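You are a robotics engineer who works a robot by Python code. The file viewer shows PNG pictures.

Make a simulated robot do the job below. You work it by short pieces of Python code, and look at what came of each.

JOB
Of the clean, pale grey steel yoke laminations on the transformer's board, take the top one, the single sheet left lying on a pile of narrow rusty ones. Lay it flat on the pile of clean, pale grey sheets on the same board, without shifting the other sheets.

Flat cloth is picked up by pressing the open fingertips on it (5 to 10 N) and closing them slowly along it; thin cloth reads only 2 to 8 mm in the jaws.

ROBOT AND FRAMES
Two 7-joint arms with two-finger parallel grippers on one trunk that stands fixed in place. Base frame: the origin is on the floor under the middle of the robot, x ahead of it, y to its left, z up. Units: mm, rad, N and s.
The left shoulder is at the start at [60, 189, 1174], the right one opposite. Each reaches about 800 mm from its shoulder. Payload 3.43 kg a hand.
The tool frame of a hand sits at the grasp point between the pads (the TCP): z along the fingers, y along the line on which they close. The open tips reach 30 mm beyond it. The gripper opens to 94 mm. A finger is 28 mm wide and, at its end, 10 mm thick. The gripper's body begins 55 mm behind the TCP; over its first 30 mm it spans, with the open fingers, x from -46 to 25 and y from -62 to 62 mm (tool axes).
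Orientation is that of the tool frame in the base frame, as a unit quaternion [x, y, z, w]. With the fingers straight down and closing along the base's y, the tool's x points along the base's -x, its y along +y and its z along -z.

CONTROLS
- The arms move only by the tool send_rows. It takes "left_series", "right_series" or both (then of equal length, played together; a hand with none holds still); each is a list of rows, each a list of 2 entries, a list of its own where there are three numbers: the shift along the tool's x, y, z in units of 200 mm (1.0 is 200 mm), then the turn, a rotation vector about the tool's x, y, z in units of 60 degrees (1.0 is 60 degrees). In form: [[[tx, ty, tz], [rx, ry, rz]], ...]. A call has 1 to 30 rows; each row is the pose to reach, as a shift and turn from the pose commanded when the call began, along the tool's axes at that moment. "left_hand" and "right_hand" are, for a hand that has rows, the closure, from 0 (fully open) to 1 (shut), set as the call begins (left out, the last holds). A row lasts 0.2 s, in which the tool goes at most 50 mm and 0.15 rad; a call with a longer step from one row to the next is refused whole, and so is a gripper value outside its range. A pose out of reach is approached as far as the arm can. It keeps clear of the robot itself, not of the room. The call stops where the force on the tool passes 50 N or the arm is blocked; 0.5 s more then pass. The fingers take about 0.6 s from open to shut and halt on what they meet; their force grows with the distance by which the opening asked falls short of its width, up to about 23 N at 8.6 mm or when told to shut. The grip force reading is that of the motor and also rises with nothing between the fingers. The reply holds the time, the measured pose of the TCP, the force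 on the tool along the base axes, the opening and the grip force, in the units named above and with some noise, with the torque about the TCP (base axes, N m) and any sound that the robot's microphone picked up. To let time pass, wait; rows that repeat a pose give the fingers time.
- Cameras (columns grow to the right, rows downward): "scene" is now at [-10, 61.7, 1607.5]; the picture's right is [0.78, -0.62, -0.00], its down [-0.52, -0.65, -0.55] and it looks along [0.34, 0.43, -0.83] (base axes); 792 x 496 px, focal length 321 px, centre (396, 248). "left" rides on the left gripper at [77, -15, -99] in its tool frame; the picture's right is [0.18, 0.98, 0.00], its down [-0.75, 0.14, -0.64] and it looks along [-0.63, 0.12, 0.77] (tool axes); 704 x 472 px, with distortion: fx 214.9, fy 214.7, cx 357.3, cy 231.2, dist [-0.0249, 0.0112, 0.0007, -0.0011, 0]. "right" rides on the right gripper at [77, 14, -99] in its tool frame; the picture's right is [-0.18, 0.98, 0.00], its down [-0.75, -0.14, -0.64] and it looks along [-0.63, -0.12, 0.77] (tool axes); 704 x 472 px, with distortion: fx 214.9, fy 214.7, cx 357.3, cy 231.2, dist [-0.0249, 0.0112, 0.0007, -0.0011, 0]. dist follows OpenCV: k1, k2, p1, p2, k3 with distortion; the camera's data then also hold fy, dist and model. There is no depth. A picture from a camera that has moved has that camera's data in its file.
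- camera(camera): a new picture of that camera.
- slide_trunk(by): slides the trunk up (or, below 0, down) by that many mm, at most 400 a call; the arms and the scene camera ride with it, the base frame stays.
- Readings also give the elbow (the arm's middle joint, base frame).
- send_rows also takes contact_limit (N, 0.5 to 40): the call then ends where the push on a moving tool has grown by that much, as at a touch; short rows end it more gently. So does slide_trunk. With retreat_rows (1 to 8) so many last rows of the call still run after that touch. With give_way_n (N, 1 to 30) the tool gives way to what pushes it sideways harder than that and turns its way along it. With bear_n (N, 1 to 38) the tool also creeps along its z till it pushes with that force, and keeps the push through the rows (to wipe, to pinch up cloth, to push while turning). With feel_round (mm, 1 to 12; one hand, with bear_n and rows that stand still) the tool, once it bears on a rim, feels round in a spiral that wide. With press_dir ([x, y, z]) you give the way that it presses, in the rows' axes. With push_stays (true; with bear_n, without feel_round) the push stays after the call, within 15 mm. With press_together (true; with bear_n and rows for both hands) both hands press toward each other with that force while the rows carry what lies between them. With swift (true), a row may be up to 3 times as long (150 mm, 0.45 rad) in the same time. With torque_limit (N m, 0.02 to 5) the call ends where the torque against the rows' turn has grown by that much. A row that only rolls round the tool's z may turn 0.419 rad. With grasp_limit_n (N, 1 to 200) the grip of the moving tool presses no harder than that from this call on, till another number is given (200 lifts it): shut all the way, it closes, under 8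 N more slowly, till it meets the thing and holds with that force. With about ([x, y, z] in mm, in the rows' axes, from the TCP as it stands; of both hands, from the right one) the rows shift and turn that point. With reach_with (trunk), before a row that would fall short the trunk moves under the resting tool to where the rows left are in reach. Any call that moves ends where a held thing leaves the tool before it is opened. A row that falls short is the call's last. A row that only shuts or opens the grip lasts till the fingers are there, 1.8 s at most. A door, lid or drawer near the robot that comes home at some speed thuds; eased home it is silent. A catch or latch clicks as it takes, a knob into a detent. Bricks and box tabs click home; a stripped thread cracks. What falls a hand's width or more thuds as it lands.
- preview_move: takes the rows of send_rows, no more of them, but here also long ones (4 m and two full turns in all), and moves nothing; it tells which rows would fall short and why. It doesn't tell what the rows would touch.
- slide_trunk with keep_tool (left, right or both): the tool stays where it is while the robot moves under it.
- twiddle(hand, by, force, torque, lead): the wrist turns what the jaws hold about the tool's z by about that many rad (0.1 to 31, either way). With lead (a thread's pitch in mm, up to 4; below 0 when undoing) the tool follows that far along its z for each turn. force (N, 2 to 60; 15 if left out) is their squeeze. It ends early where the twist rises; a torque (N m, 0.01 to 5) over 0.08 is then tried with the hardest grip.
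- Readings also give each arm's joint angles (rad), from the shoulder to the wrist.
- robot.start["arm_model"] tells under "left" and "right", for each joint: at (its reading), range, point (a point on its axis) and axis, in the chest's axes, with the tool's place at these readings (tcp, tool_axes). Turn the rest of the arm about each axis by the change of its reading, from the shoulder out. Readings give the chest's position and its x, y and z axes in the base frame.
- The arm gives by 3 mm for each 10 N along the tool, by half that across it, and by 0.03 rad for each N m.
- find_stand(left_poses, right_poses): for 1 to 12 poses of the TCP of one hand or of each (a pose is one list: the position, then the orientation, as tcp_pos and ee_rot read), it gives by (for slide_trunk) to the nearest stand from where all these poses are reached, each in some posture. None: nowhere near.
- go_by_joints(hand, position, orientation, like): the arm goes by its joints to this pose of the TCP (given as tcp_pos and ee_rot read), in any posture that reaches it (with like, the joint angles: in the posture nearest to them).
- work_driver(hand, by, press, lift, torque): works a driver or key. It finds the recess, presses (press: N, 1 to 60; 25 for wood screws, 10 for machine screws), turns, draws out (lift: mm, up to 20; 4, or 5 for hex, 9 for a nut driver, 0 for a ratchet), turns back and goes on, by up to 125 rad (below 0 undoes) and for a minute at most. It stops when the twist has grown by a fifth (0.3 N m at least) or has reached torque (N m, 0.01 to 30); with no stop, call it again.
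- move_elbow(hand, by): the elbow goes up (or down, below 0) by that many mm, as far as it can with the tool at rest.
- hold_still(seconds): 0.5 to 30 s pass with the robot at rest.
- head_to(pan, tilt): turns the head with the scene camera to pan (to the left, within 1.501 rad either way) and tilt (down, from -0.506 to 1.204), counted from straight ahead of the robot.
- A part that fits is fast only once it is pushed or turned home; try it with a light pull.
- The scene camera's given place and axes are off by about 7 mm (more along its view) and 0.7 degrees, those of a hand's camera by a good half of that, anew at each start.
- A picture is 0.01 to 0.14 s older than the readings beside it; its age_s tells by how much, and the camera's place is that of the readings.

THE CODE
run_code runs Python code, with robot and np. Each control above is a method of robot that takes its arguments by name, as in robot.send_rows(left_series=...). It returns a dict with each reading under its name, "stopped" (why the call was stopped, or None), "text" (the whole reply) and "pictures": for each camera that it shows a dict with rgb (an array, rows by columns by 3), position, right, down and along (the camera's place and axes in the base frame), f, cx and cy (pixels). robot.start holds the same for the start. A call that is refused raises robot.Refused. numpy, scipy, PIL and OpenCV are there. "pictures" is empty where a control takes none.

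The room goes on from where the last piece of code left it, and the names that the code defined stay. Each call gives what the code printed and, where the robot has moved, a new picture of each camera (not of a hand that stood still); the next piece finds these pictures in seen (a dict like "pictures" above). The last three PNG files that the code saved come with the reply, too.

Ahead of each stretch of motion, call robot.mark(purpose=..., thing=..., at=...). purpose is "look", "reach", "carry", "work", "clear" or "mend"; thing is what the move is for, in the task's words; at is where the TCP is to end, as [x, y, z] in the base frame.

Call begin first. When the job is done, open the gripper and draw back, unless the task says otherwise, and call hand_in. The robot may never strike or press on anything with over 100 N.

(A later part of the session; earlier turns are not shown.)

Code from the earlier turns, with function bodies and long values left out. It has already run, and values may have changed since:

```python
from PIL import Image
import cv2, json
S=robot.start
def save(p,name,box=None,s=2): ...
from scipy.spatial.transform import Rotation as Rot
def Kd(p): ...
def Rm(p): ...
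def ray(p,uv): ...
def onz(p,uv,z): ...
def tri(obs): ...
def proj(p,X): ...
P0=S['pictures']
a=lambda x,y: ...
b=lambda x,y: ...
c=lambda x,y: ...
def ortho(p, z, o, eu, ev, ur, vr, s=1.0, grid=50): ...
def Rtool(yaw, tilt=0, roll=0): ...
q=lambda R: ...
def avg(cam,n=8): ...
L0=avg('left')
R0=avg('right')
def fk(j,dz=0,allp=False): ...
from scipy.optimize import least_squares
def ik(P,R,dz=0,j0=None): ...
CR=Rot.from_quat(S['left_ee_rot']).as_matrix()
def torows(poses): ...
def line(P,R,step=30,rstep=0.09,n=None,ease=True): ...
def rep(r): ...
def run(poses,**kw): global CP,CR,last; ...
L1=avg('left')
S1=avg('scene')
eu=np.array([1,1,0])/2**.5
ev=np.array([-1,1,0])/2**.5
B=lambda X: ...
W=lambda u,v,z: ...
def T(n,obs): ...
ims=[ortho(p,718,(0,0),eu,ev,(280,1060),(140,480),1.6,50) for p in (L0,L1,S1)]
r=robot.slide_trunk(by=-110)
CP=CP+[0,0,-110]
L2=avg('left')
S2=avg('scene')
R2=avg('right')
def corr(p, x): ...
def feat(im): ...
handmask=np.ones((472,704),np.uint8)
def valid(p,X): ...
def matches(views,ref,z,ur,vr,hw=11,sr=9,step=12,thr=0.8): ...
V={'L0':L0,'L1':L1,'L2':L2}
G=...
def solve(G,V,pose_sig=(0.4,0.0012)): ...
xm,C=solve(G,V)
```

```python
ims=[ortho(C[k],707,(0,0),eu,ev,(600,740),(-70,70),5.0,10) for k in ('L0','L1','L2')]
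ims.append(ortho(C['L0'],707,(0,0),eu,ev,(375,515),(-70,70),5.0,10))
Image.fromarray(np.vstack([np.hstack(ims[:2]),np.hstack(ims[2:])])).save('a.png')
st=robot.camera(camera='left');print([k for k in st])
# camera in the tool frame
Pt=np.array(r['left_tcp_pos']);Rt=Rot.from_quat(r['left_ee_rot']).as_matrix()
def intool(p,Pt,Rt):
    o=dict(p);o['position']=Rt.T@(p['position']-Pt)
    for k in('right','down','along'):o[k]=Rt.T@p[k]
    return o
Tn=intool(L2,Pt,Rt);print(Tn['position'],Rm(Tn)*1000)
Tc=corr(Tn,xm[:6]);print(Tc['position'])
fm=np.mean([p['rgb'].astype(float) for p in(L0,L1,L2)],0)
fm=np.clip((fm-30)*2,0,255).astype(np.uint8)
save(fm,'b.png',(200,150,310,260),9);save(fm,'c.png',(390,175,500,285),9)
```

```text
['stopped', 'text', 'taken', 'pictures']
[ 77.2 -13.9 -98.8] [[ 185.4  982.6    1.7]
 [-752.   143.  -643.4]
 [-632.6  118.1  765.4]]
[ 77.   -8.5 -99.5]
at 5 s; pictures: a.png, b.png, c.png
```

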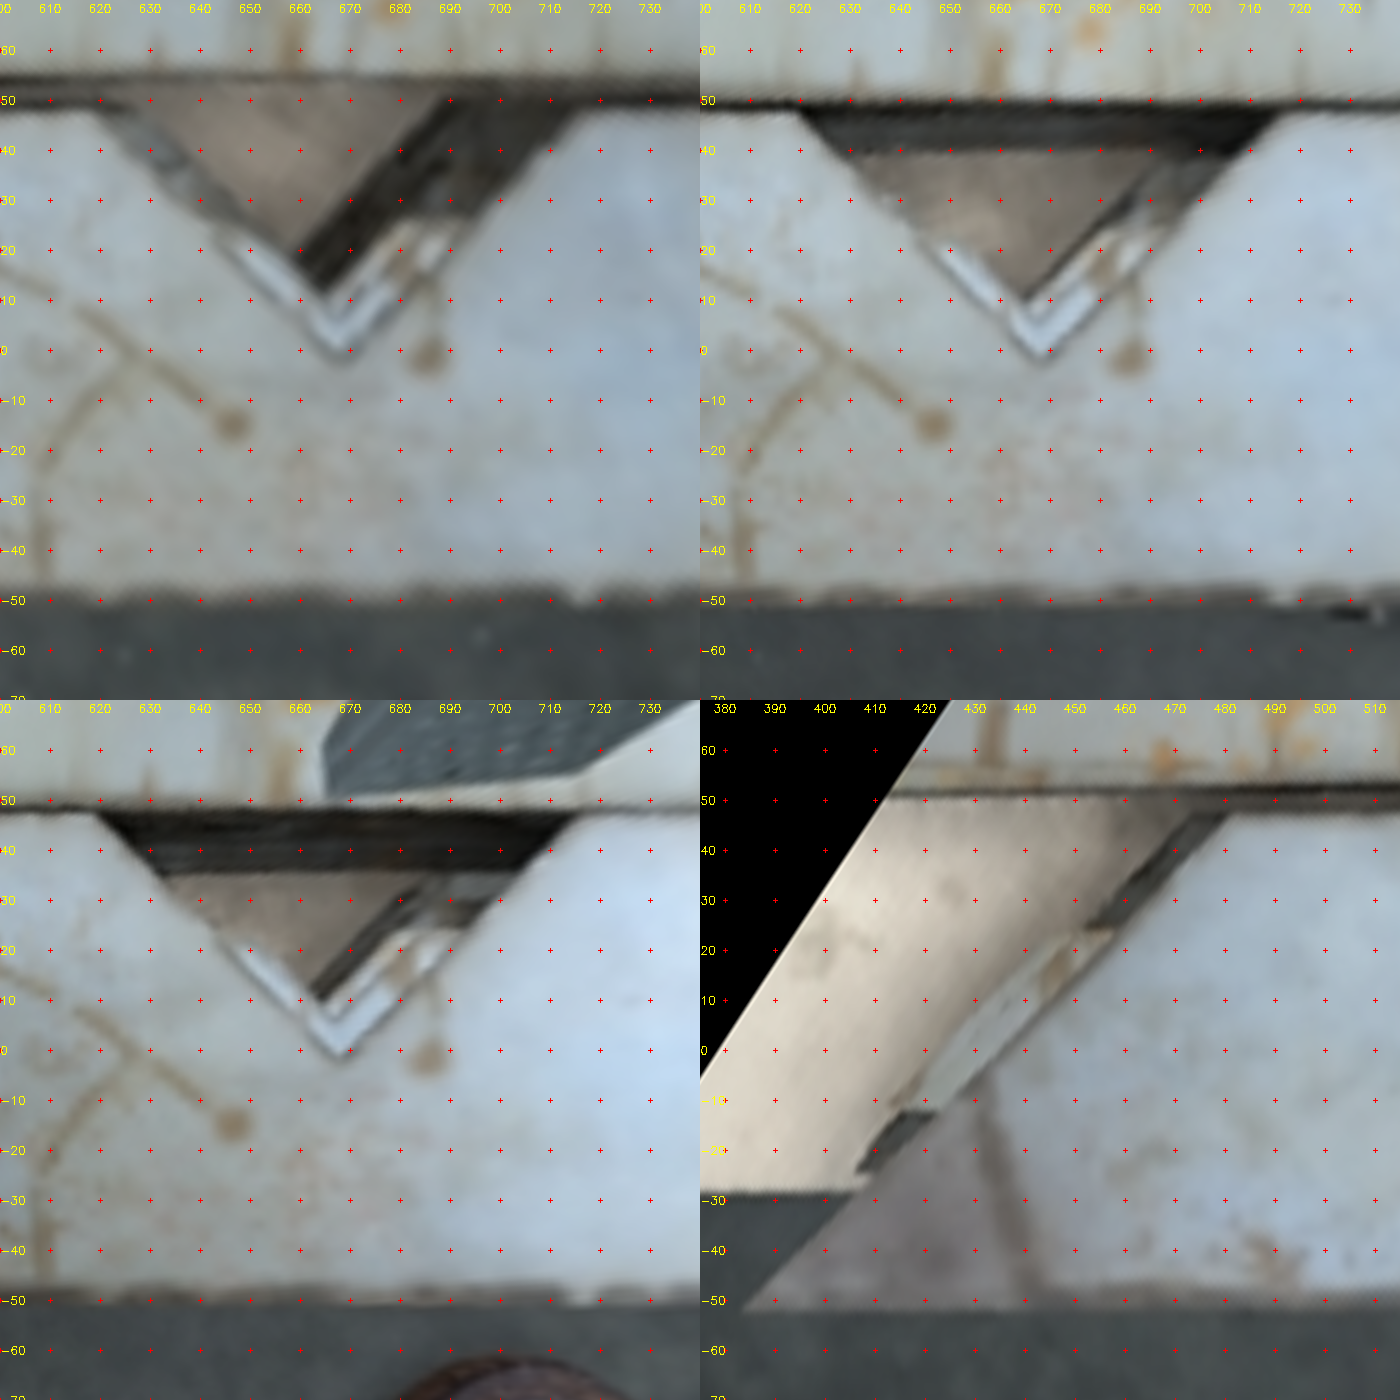

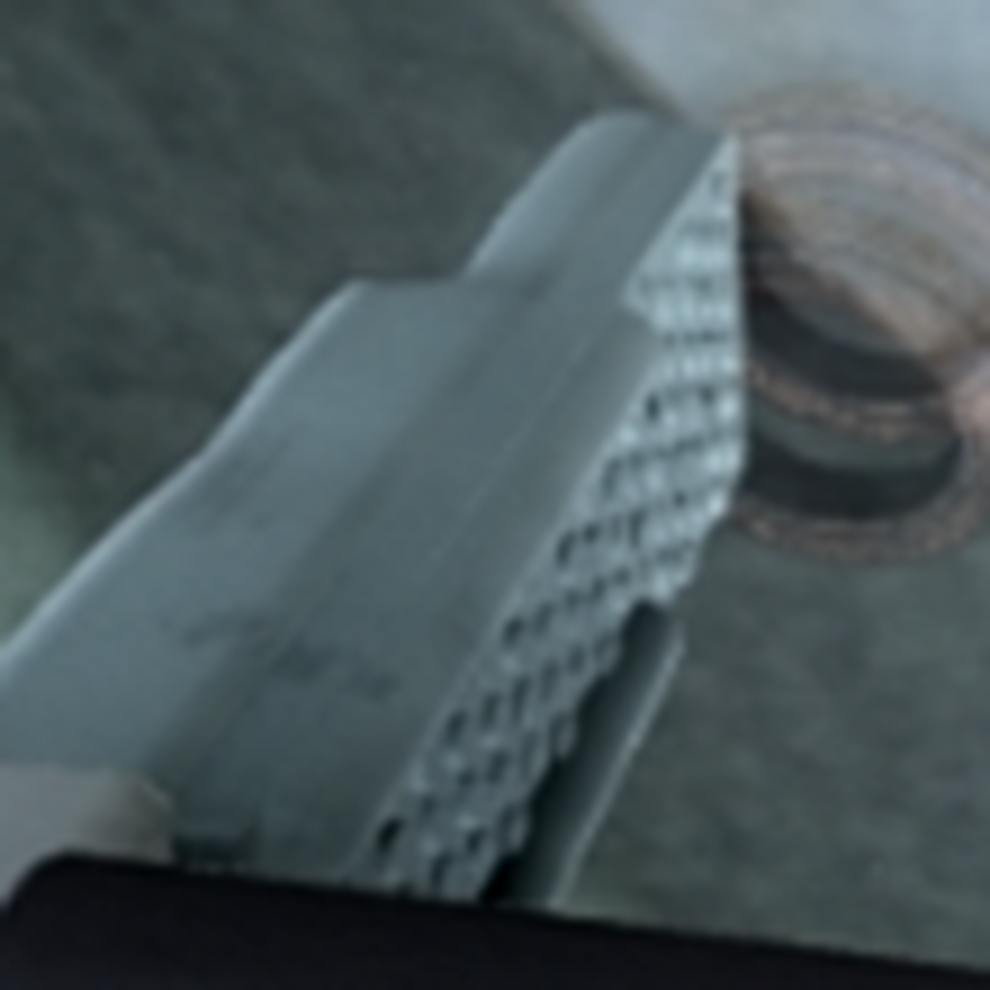

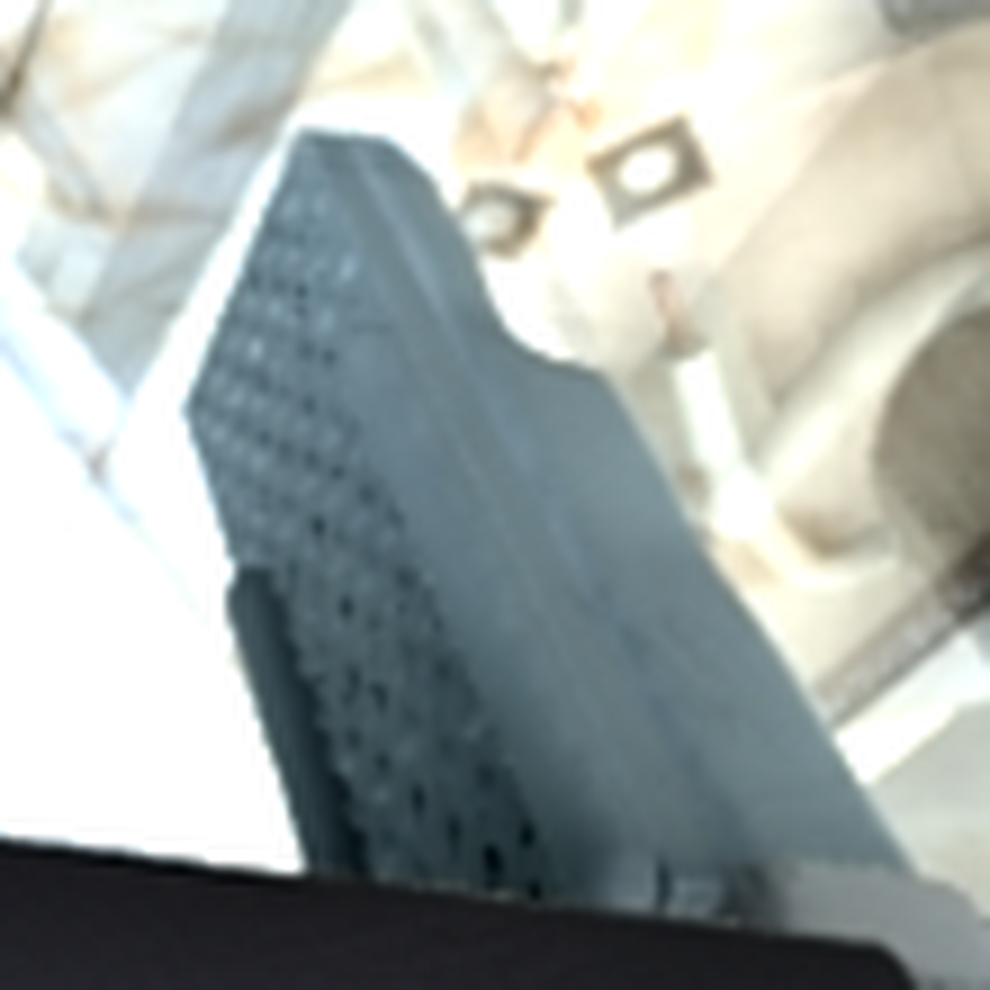

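```python
tips={(1,-1):(200+738/9-.44,150+133/9-.44),(-1,-1):(200+747/9-.44,150+470/9-.44),(1,1):(390+300/9-.44,175+131/9-.44),(-1,1):(390+187/9-.44,175+412/9-.44)}
Tn0=intool(P0['left'],np.array(S['left_tcp_pos']),Rot.from_quat(S['left_ee_rot']).as_matrix());print(Tn0['position'],Rm(Tn0)*1000)
Tr0=intool(P0['right'],np.array(S['right_tcp_pos']),Rot.from_quat(S['right_ee_rot']).as_matrix());print(Tr0['position'],Rm(Tr0)*1000)
TN=dict(Tn);TN['position']=np.array([77.2,-14.5,-99.0])
rt=np.array([.1845,.9828,0]);al=np.array([-.6318,.1186,.766]);al-=rt*(al@rt);al/=np.linalg.norm(al);TN['right'],TN['along'],TN['down']=rt,al,np.cross(al,rt)
for nm,cam in(('nom',TN),('cal',corr(TN,xm[:6]))):
    for k,uv in tips.items():
        o,d=ray(cam,uv);print(nm,k,'z=30:',onz(cam,uv,30),' y=47:',o+d*(k[1]*47.1-o[1])/d[1])
for t in (6,8,10,12):
    ps=[(W(660,-10,730),Rtool(45,t)),(W(660,0,880),Rtool(45,t)),(W(660,330,870),Rtool(42,t)),(W(680,362,800),Rtool(41,t)),(W(688,362,712),Rtool(41,t))]
    print(t,robot.preview_move(left_series=torows(ps))['text'])
    print([round(float(ik(P,R,-110)[1]),1) for P,R in ps])
```

```text
[ 77.8 -15.6 -98.8] [[ 185.1  982.6   -0.9]
 [-753.2  141.3 -642.3]
 [-631.2  119.6  766.4]]
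[ 76.5  13.6 -99.1] [[-181.3  983.5   -0.6]
 [-753.5 -139.4 -642.5]
 [-632.  -116.1  766.2]]
nom (1, -1) z=30: [ 15.7 -51.   30. ]  y=47: [ 22.2 -47.1  16.3]
nom (-1, -1) z=30: [-12.3 -51.3  30. ]  y=47: [ -2.2 -47.1  15.4]
nom (1, 1) z=30: [15.5 42.2 30. ]  y=47: [10.1 47.1 41.2]
nom (-1, 1) z=30: [-11.3  42.8  30. ]  y=47: [-18.   47.1  39.7]
cal (1, -1) z=30: [ 16.4 -46.   30. ]  y=47: [ 14.6 -47.1  33.9]
cal (-1, -1) z=30: [-11.4 -46.1  30. ]  y=47: [-13.7 -47.1  33.4]
cal (1, 1) z=30: [16.6 47.2 30. ]  y=47: [16.7 47.1 29.8]
cal (-1, 1) z=30: [-10.   47.7  30. ]  y=47: [-9.  47.1 28.5]
6 every row is in reach
[0.0, 0.0, 0.0, 0.0, 0.0]
8 every row is in reach
[0.0, 0.0, 0.0, 0.0, 0.0]
10 every row is in reach
[0.0, 0.0, 0.0, 0.0, 0.0]
12 every row is in reach
[0.0, 0.0, 0.0, 0.0, 0.0]
at 5 s; pictures: scene
```

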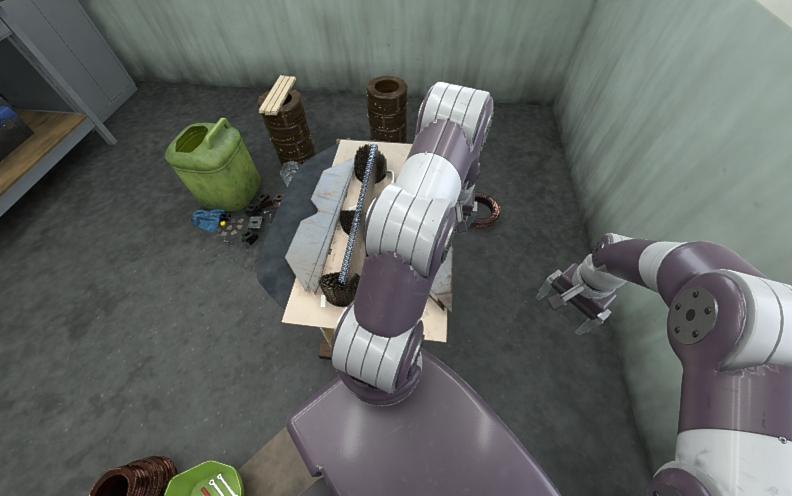

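```python
def solve(G,V,pose_sig=(0.4,0.0012)):
    ks=list(V);gs=[g for g in G if G[g]]
    z0=[np.mean([m[0][2] for m in G[g]]) for g in gs]
    N={};M={}
    for g in gs:
        N[g]=np.zeros((len(G[g]),len(ks),3));N[g][...,2]=1;M[g]=np.zeros((len(G[g]),len(ks)),bool)
        for n,(X,ob) in enumerate(G[g]):
            for k,uv in ob.items():
                N[g][n,ks.index(k)]=Rm(V[k])@ray(V[k],uv)[1];M[g][n,ks.index(k)]=True
    def cams(x): return {k:corr(corr(V[k],x[:6]),x[7+len(gs)+6*i:13+len(gs)+6*i]) for i,k in enumerate(ks)}
    def f(x):
        C=cams(x);RR=np.array([Rm(C[k]).T for k in ks]);O=np.array([C[k]['position'] for k in ks]);res=[]
        for gi,g in enumerate(gs):
            d=np.einsum('kij,nkj->nki',RR,N[g]);ps=(O+d*((x[7+gi]-O[:,2])/d[...,2])[...,None])[...,:2]
            m=(ps*M[g][...,None]).sum(1)/M[g].sum(1)[:,None];res.append(((ps-m[:,None])[M[g]]/0.4).ravel())
        tc=corr(TN,x[:6]);tp={k:onz(tc,uv,x[6]) for k,uv in tips.items()}
        ft=[np.mean([p[0] for p in tp.values()])/0.5,np.mean([p[1] for p in tp.values()])/0.4,(np.mean([p[1]*k[1] for k,p in tp.items()])-47.1)/0.35,(x[6]-30)/0.6]
        return np.r_[np.concatenate(res),ft,x[:3]/3,x[3:6]/0.006,(x[7+len(gs):].reshape(-1,2,3)/np.array(pose_sig)[None,:,None]).ravel()]
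    s=least_squares(f,np.r_[np.zeros(6),30,z0,np.zeros(6*len(ks))],loss='soft_l1',f_scale=2,x_scale='jac')
    sd=np.sqrt(np.diag(np.linalg.inv(s.jac.T@s.jac)))
    print('mount',s.x[:3],np.round(np.degrees(s.x[3:6]),2).tolist(),'tipz',round(s.x[6],1),'sd',sd[:3],{g:(round(float(s.x[7+i]),1),round(float(sd[7+i]),1)) for i,g in enumerate(gs)},'med res',np.median(abs(s.fun))*.4)
    print([onz(corr(TN,s.x[:6]),uv,s.x[6]) for uv in tips.values()])
    return s.x,cams(s.x),{g:s.x[7+i] for i,g in enumerate(gs)}
xm,C,Z=solve(G,V)
ims=[ortho(C[k],Z['sheet'],(0,0),eu,ev,(600,740),(-70,70),5.0,10) for k in ('L0','L2')]
Image.fromarray(np.hstack(ims)).save('a.png')
ims=[ortho(C['L0'],Z['left'],(0,0),eu,ev,(380,1020),(240,460),2.4,20),ortho(S2,Z['left'],(0,0),eu,ev,(380,1020),(240,460),2.4,20)]
Image.fromarray(np.vstack(ims)).save('b.png')
```

```text
mount [3.8 3.5 0.3] [0.49, 0.16, -0.36] tipz 30.0 sd [0.7 0.6 1.1] {'sheet': (709.6, 1.2), 'mid': (700.6, 1.3), 'board': (677.4, 1.5), 'left': (689.4, 2.0)} med res 0.05598826481070773
[array([ 13.6, -47.2,  30. ]), array([-14.5, -47.2,  30. ]), array([14.2, 47. , 30. ]), array([-12.7,  47.7,  30. ])]
at 5 s; pictures: a.png, b.png
```

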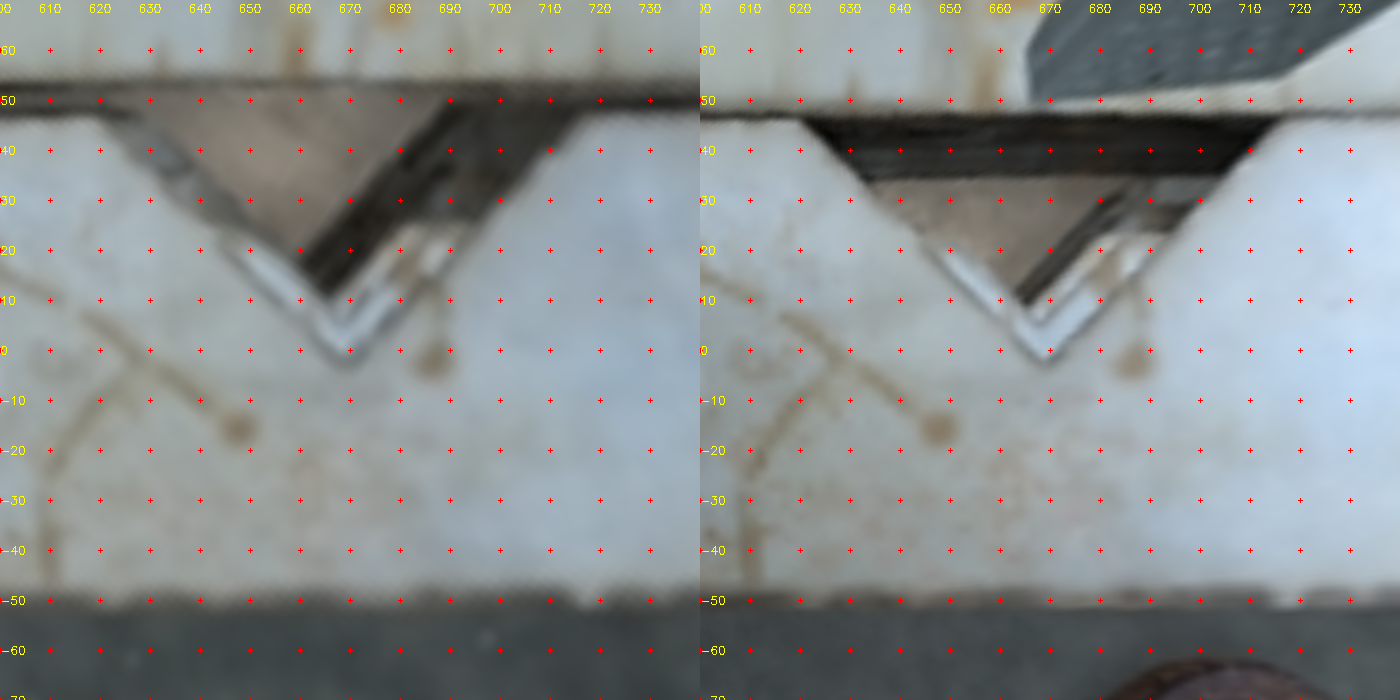

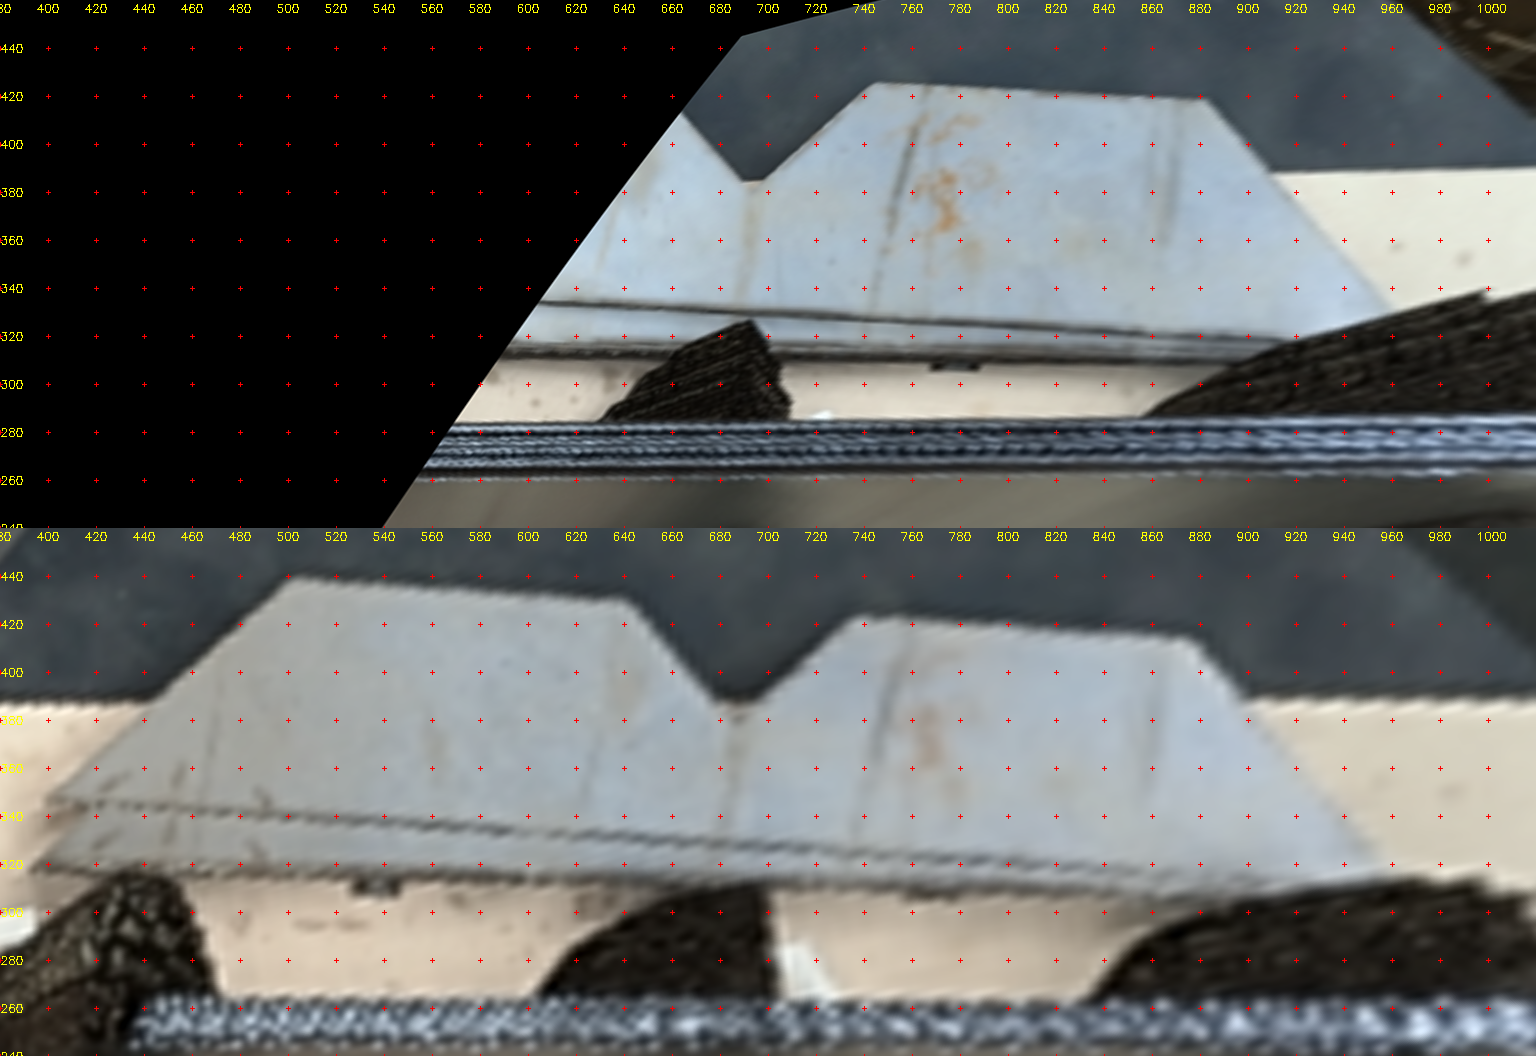

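```python
def toolpose(p):
    R=Rm(p).T@Rm(TN);U,_,Vt=np.linalg.svd(R);R=U@Vt
    return p['position']-R@TN['position'],R
Pe,Re=toolpose(L2);print(Pe,np.round(np.degrees(Rot.from_matrix(Re@CR.T).as_rotvec()),2).tolist())
CP=Pe.copy()
RG=Rtool(45,6)
def tcp_for(u,v,z,R,zt=30): return W(u,v,z)-R@np.array([0,0,zt])
tgt=tcp_for(667.5,-13,719,RG);print(tgt)
ps=line(tgt,RG,step=14)
robot.mark(purpose='reach',thing='the single pale grey sheet on the pile of narrow rusty ones',at=tgt.tolist())
r=run(ps,left_hand=0.065)
L3=avg('left')
Pe,Re=toolpose(L3);print(Pe,B(Pe+Re@[0,0,30]))
save(L3,'b.png',(230,60,500,280),5)
Image.fromarray(ortho(corr(L3,xm[:6]),Z['sheet'],(0,0),eu,ev,(580,740),(-80,80),6.0,10)).save('a.png')
```

```text
[463.2 422.8 805.3] [-0.16, -0.1, 0.06]
[479.  460.6 748.8]
{'stopped': None, 'time_s': 6.3, 'left_tcp_pos': [478.7, 461.8, 749.2], 'left_ee_rot': [-0.384, 0.922, 0.02, 0.049], 'left_ft_force': [-0.1, 0.6, -0.5], 'left_ft_torque': [0.02, 0.0, 0.0], 'left_width': 87.9, 'left_finger_force': 0.0, 'left_joint angles': [0.567, 1.018, 0.257, 1.281, -0.049, 0.482, 0.264], 'left_elbow': [313.6, 350.7, 1159.5], "left joints allow a turn about the tool's z of": [3.142, -2.618], 'chest position': [3.1, 2.7, 1064.4]}
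cmd [479.  460.6 748.8] err [-0.3  1.2  0.4] rot err deg [ 0.  -0.1  0.2]
[478.4 461.5 750.5] [667.8 -12.  720.7]
at 6 s; pictures: scene, left, b.png, a.png
```

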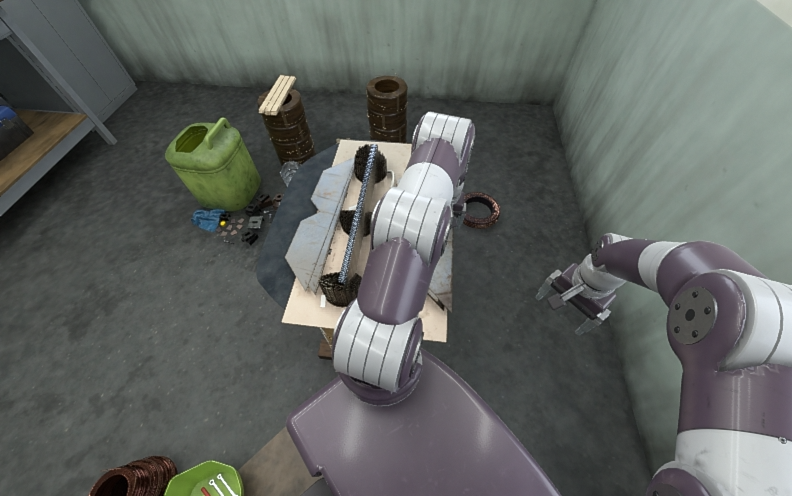

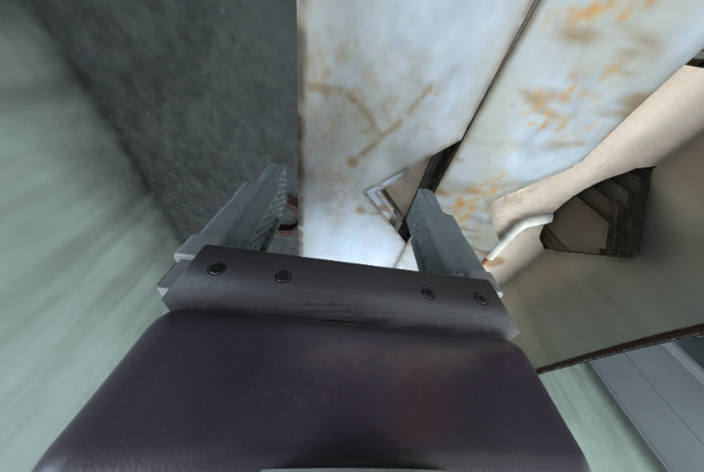

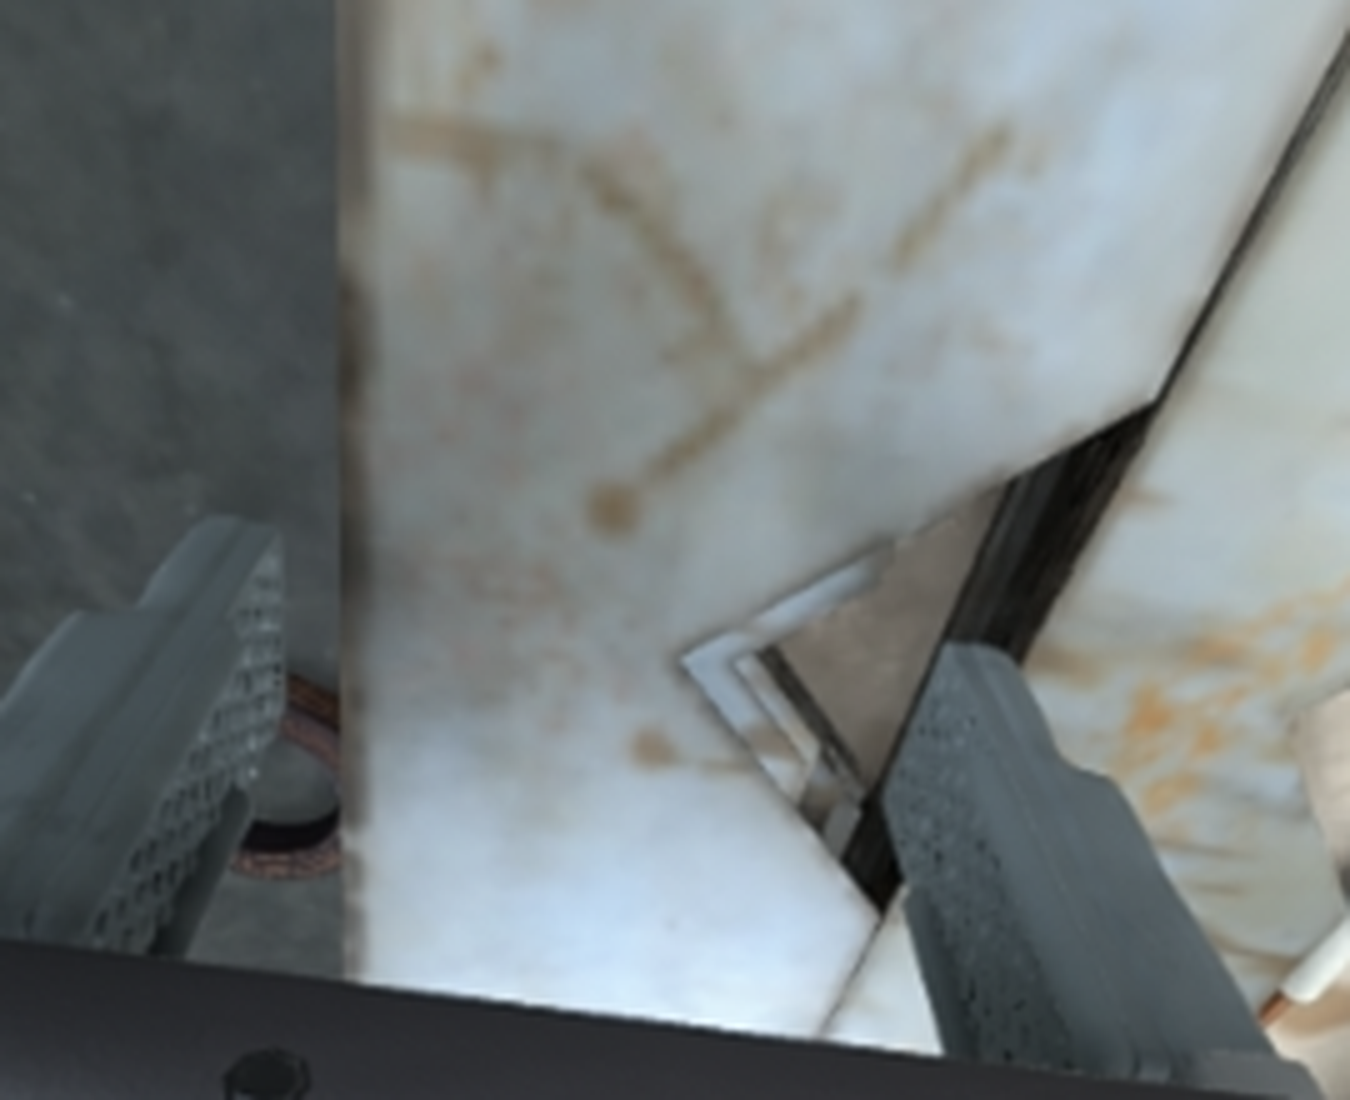

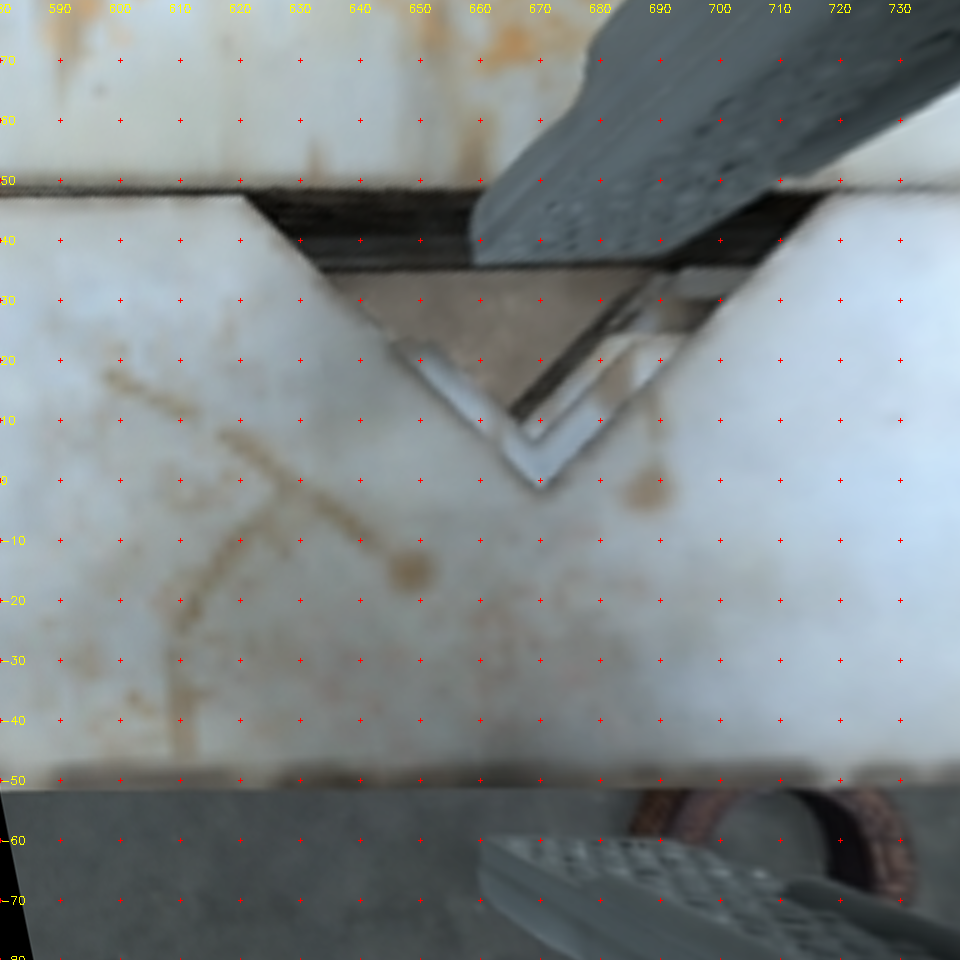

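```python
V['L3']=L3
Vc={k:corr(p,xm[:6]) for k,p in V.items()}
G={'sheet':matches(Vc,'L2',Z['sheet'],(560,690),(-34,-20),step=7,sr=5)+matches(Vc,'L2',Z['sheet'],(570,625),(-13,15),step=7,sr=5),
   'mid':matches(Vc,'L1',Z['mid'],(540,630),(66,110),sr=5)+matches(Vc,'L1',Z['mid'],(640,700),(66,78),sr=5)+matches(Vc,'L1',Z['mid'],(705,850),(66,110),sr=5),
   'board':G['board'],'left':G['left']}
xm,C,Z=solve(G,V,(0.5,0.0017))
def tp_est(k):
    i=list(V).index(k);n=7+len(Z);return toolpose(corr(V[k],xm[n+6*i:n+6*i+6]))
Pe,Re=tp_est('L3');print('tip',B(Pe+Re@[0,0,30]),np.round(np.degrees(Rot.from_matrix(Re@RG.T).as_rotvec()),2).tolist())
e=lambda x,y:(230+x/5-.4,60+y/5-.4)
for n,uv in (('vertex',e(680,660)),('pack vertex',e(730,657)),('pack2',e(754,648)),('edge a',e(336,50)),('edge b',e(344,950)),('c1',e(1153,402))):
    print(n,B(onz(C['L3'],uv,Z['sheet'])))
print('mid edge',B(onz(C['L3'],e(1085,545),Z['mid'])), 'mid foot',B(onz(C['L3'],e(980,555),Z['board'])))
```

```text
mount [3.5 3.3 0.9] [0.41, 0.23, -0.18] tipz 30.0 sd [0.7 0.6 1. ] {'sheet': (710.7, 1.2), 'mid': (702.1, 1.2), 'board': (679.3, 1.3), 'left': (693.2, 1.9)} med res 0.06767684506485239
[array([ 13.6, -47. ,  30. ]), array([-14.5, -47.1,  30. ]), array([13.9, 46.8, 30. ]), array([-13. ,  47.5,  30. ])]
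tip [667.7 -12.1 720.3] [-0.01, 0.04, 0.15]
vertex [669.4  -1.7 710.7]
pack vertex [667.4   5.4 710.7]
pack2 [665.1   8.4 710.7]
edge a [604.6 -51.2 710.7]
edge b [748.2 -50.4 710.7]
c1 [620.6  46.5 710.7]
mid edge [643.9  52.1 702.1] mid foot [659.7  48.  679.3]
at 6 s; pictures: none, as the robot has not moved
```

```python
CP=Pe.copy()
tgt=CP+W(-0.6,0.5,-16)
robot.mark(purpose='reach',thing='the single pale grey sheet on the pile of narrow rusty ones',at=tgt.tolist())
r=run(line(tgt,RG,n=4,ease=False),contact_limit=3)
L4=avg('left')
Pe,Re=toolpose(L4);print(Pe,B(Pe+Re@[0,0,30]))
save(L4,'b.png',(230,60,500,280),5)
Image.fromarray(ortho(corr(L4,xm[:6]),Z['sheet'],(0,0),eu,ev,(580,740),(-80,80),6.0,10)).save('a.png')
```

```text
{'stopped': None, 'time_s': 7.6, 'left_tcp_pos': [478.5, 460.7, 733.6], 'left_ee_rot': [-0.383, 0.922, 0.021, 0.049], 'left_ft_force': [0.0, -0.1, 0.0], 'left_ft_torque': [0.0, 0.0, 0.0], 'left_width': 87.9, 'left_finger_force': 0.1, 'left_joint angles': [0.567, 1.054, 0.264, 1.258, -0.052, 0.459, 0.265], 'left_elbow': [313.1, 348.1, 1152.0], "left joints allow a turn about the tool's z of": [3.142, -2.618], 'chest position': [3.1, 2.5, 1064.4]}
cmd [477.7 461.3 734.1] err [ 0.8 -0.6 -0.5] rot err deg [ 0.1 -0.   0.1]
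[479.1 460.9 735.1] [667.8 -12.8 705.3]
at 8 s; pictures: scene, left, b.png, a.png
```

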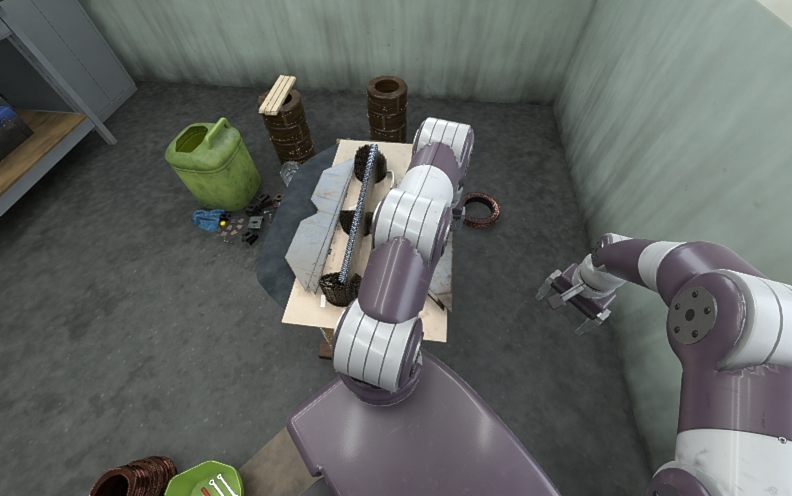

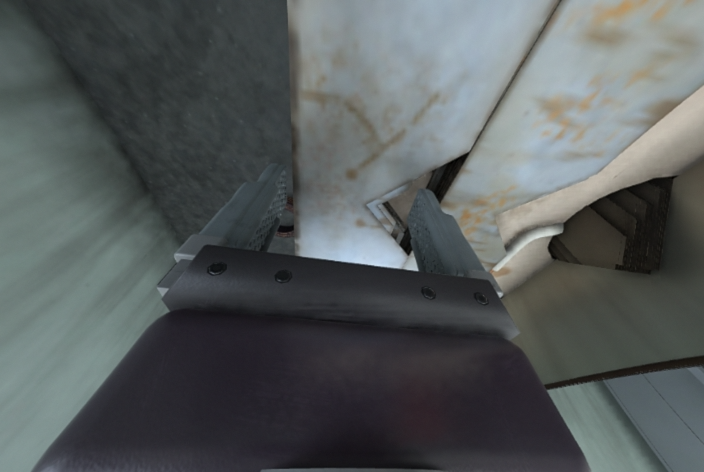

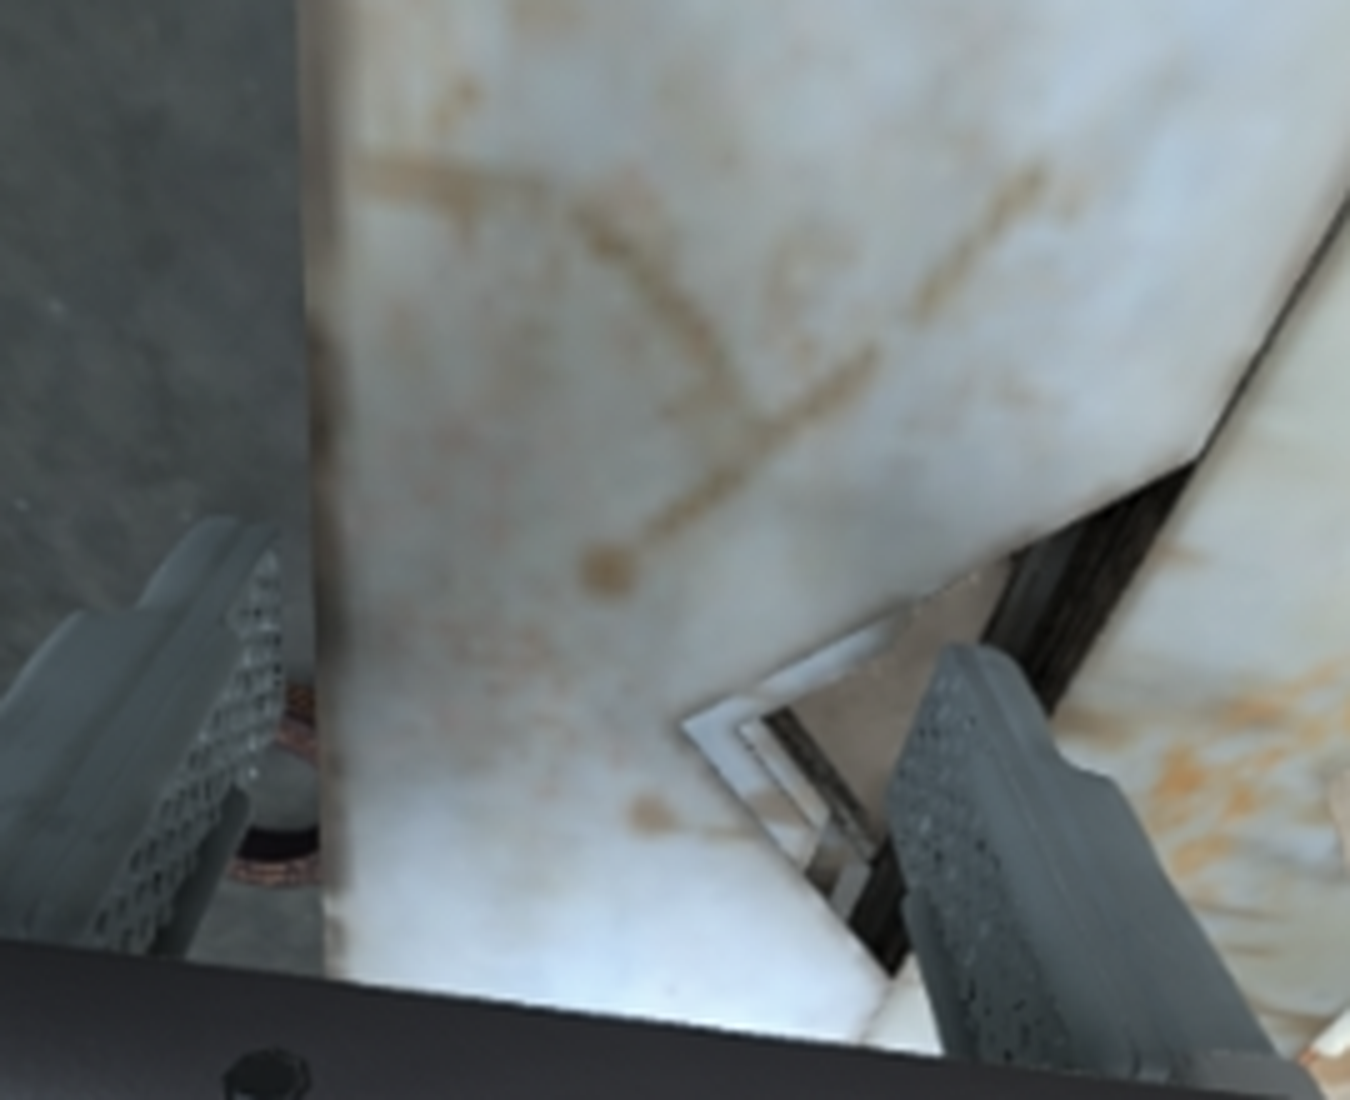

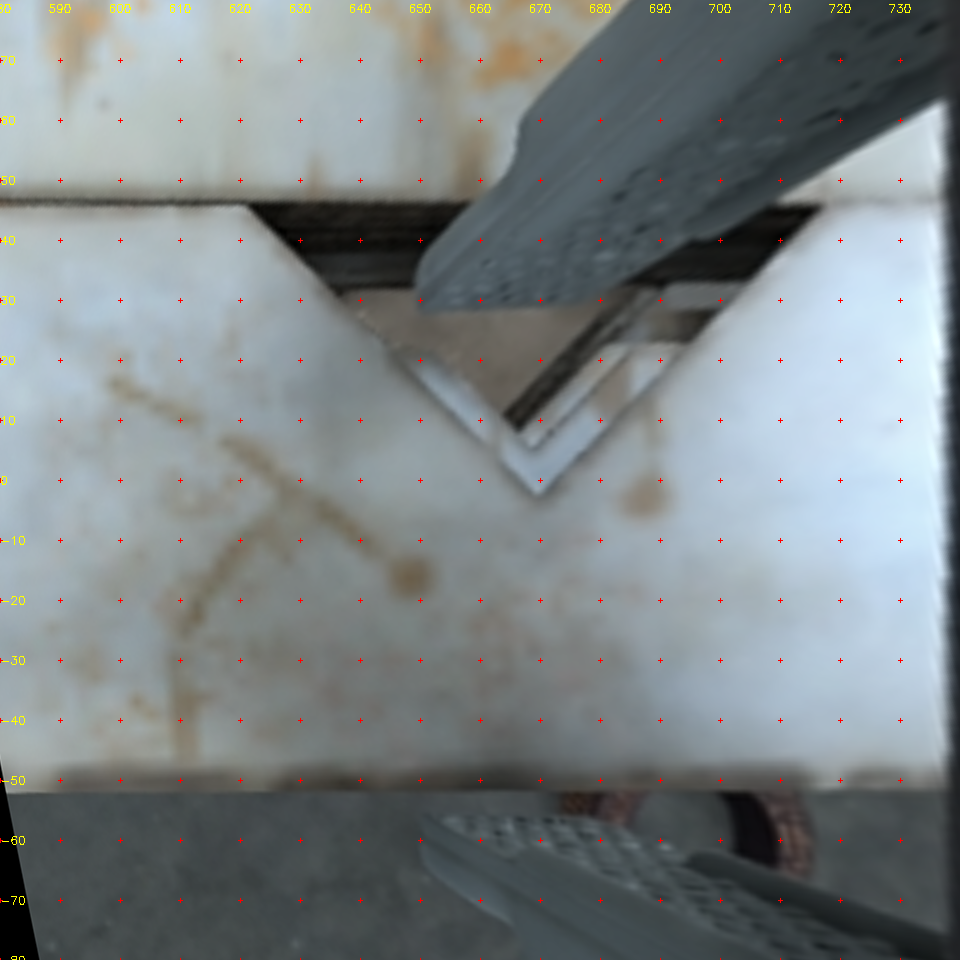

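```python
tgt=CP+W(0,10.5,0)
robot.mark(purpose='reach',thing='the single pale grey sheet on the pile of narrow rusty ones',at=tgt.tolist())
r=run(line(tgt,RG,n=3,ease=False),contact_limit=5,left_hand=0.14)
if not r['stopped']:
    r=run([(CP.copy(),RG)],left_hand=1.0,grasp_limit_n=12)
L5=avg('left')
Pe,Re=toolpose(L5);print(Pe,B(Pe+Re@[0,0,30]))
save(L5,'b.png',(230,60,500,280),5)
Image.fromarray(ortho(corr(L5,xm[:6]),Z['sheet'],(0,0),eu,ev,(580,740),(-70,90),6.0,10)).save('a.png')
```

```text
{'stopped': None, 'time_s': 8.6, 'left_tcp_pos': [470.7, 467.3, 733.5], 'left_ee_rot': [-0.383, 0.922, 0.019, 0.049], 'left_ft_force': [0.9, -0.2, -0.5], 'left_ft_torque': [0.0, -0.01, 0.0], 'left_width': 81.2, 'left_finger_force': 0.6, 'left_joint angles': [0.588, 1.049, 0.269, 1.267, -0.045, 0.452, 0.237], 'left_elbow': [310.2, 353.9, 1150.9], "left joints allow a turn about the tool's z of": [3.142, -2.618], 'chest position': [3.1, 2.6, 1064.4]}
cmd [470.3 468.7 734.1] err [ 0.4 -1.4 -0.6] rot err deg [-0.1 -0.1  0.1]
{'stopped': None, 'time_s': 9.8, 'left_tcp_pos': [471.0, 467.7, 733.5], 'left_ee_rot': [-0.383, 0.922, 0.021, 0.049], 'left_ft_force': [-0.1, -0.1, 1.0], 'left_mean force': [0.22, -0.27, 0.25], 'left_ft_torque': [0.01, 0.01, 0.06], 'left_width': 63.5, 'left_finger_force': 11.6, 'left_joint angles': [0.588, 1.049, 0.267, 1.265, -0.047, 0.452, 0.239], 'left_elbow': [310.2, 353.9, 1150.9], "left joints allow a turn about the tool's z of": [3.142, -2.618], 'chest position': [3.0, 2.6, 1064.4]}
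cmd [470.3 468.7 734.1] err [ 0.7 -1.  -0.6] rot err deg [ 0.1 -0.   0.1]
[470.2 468.4 733.6] [666.8  -1.3 703.8]
at 10 s; pictures: scene, left, b.png, a.png
```

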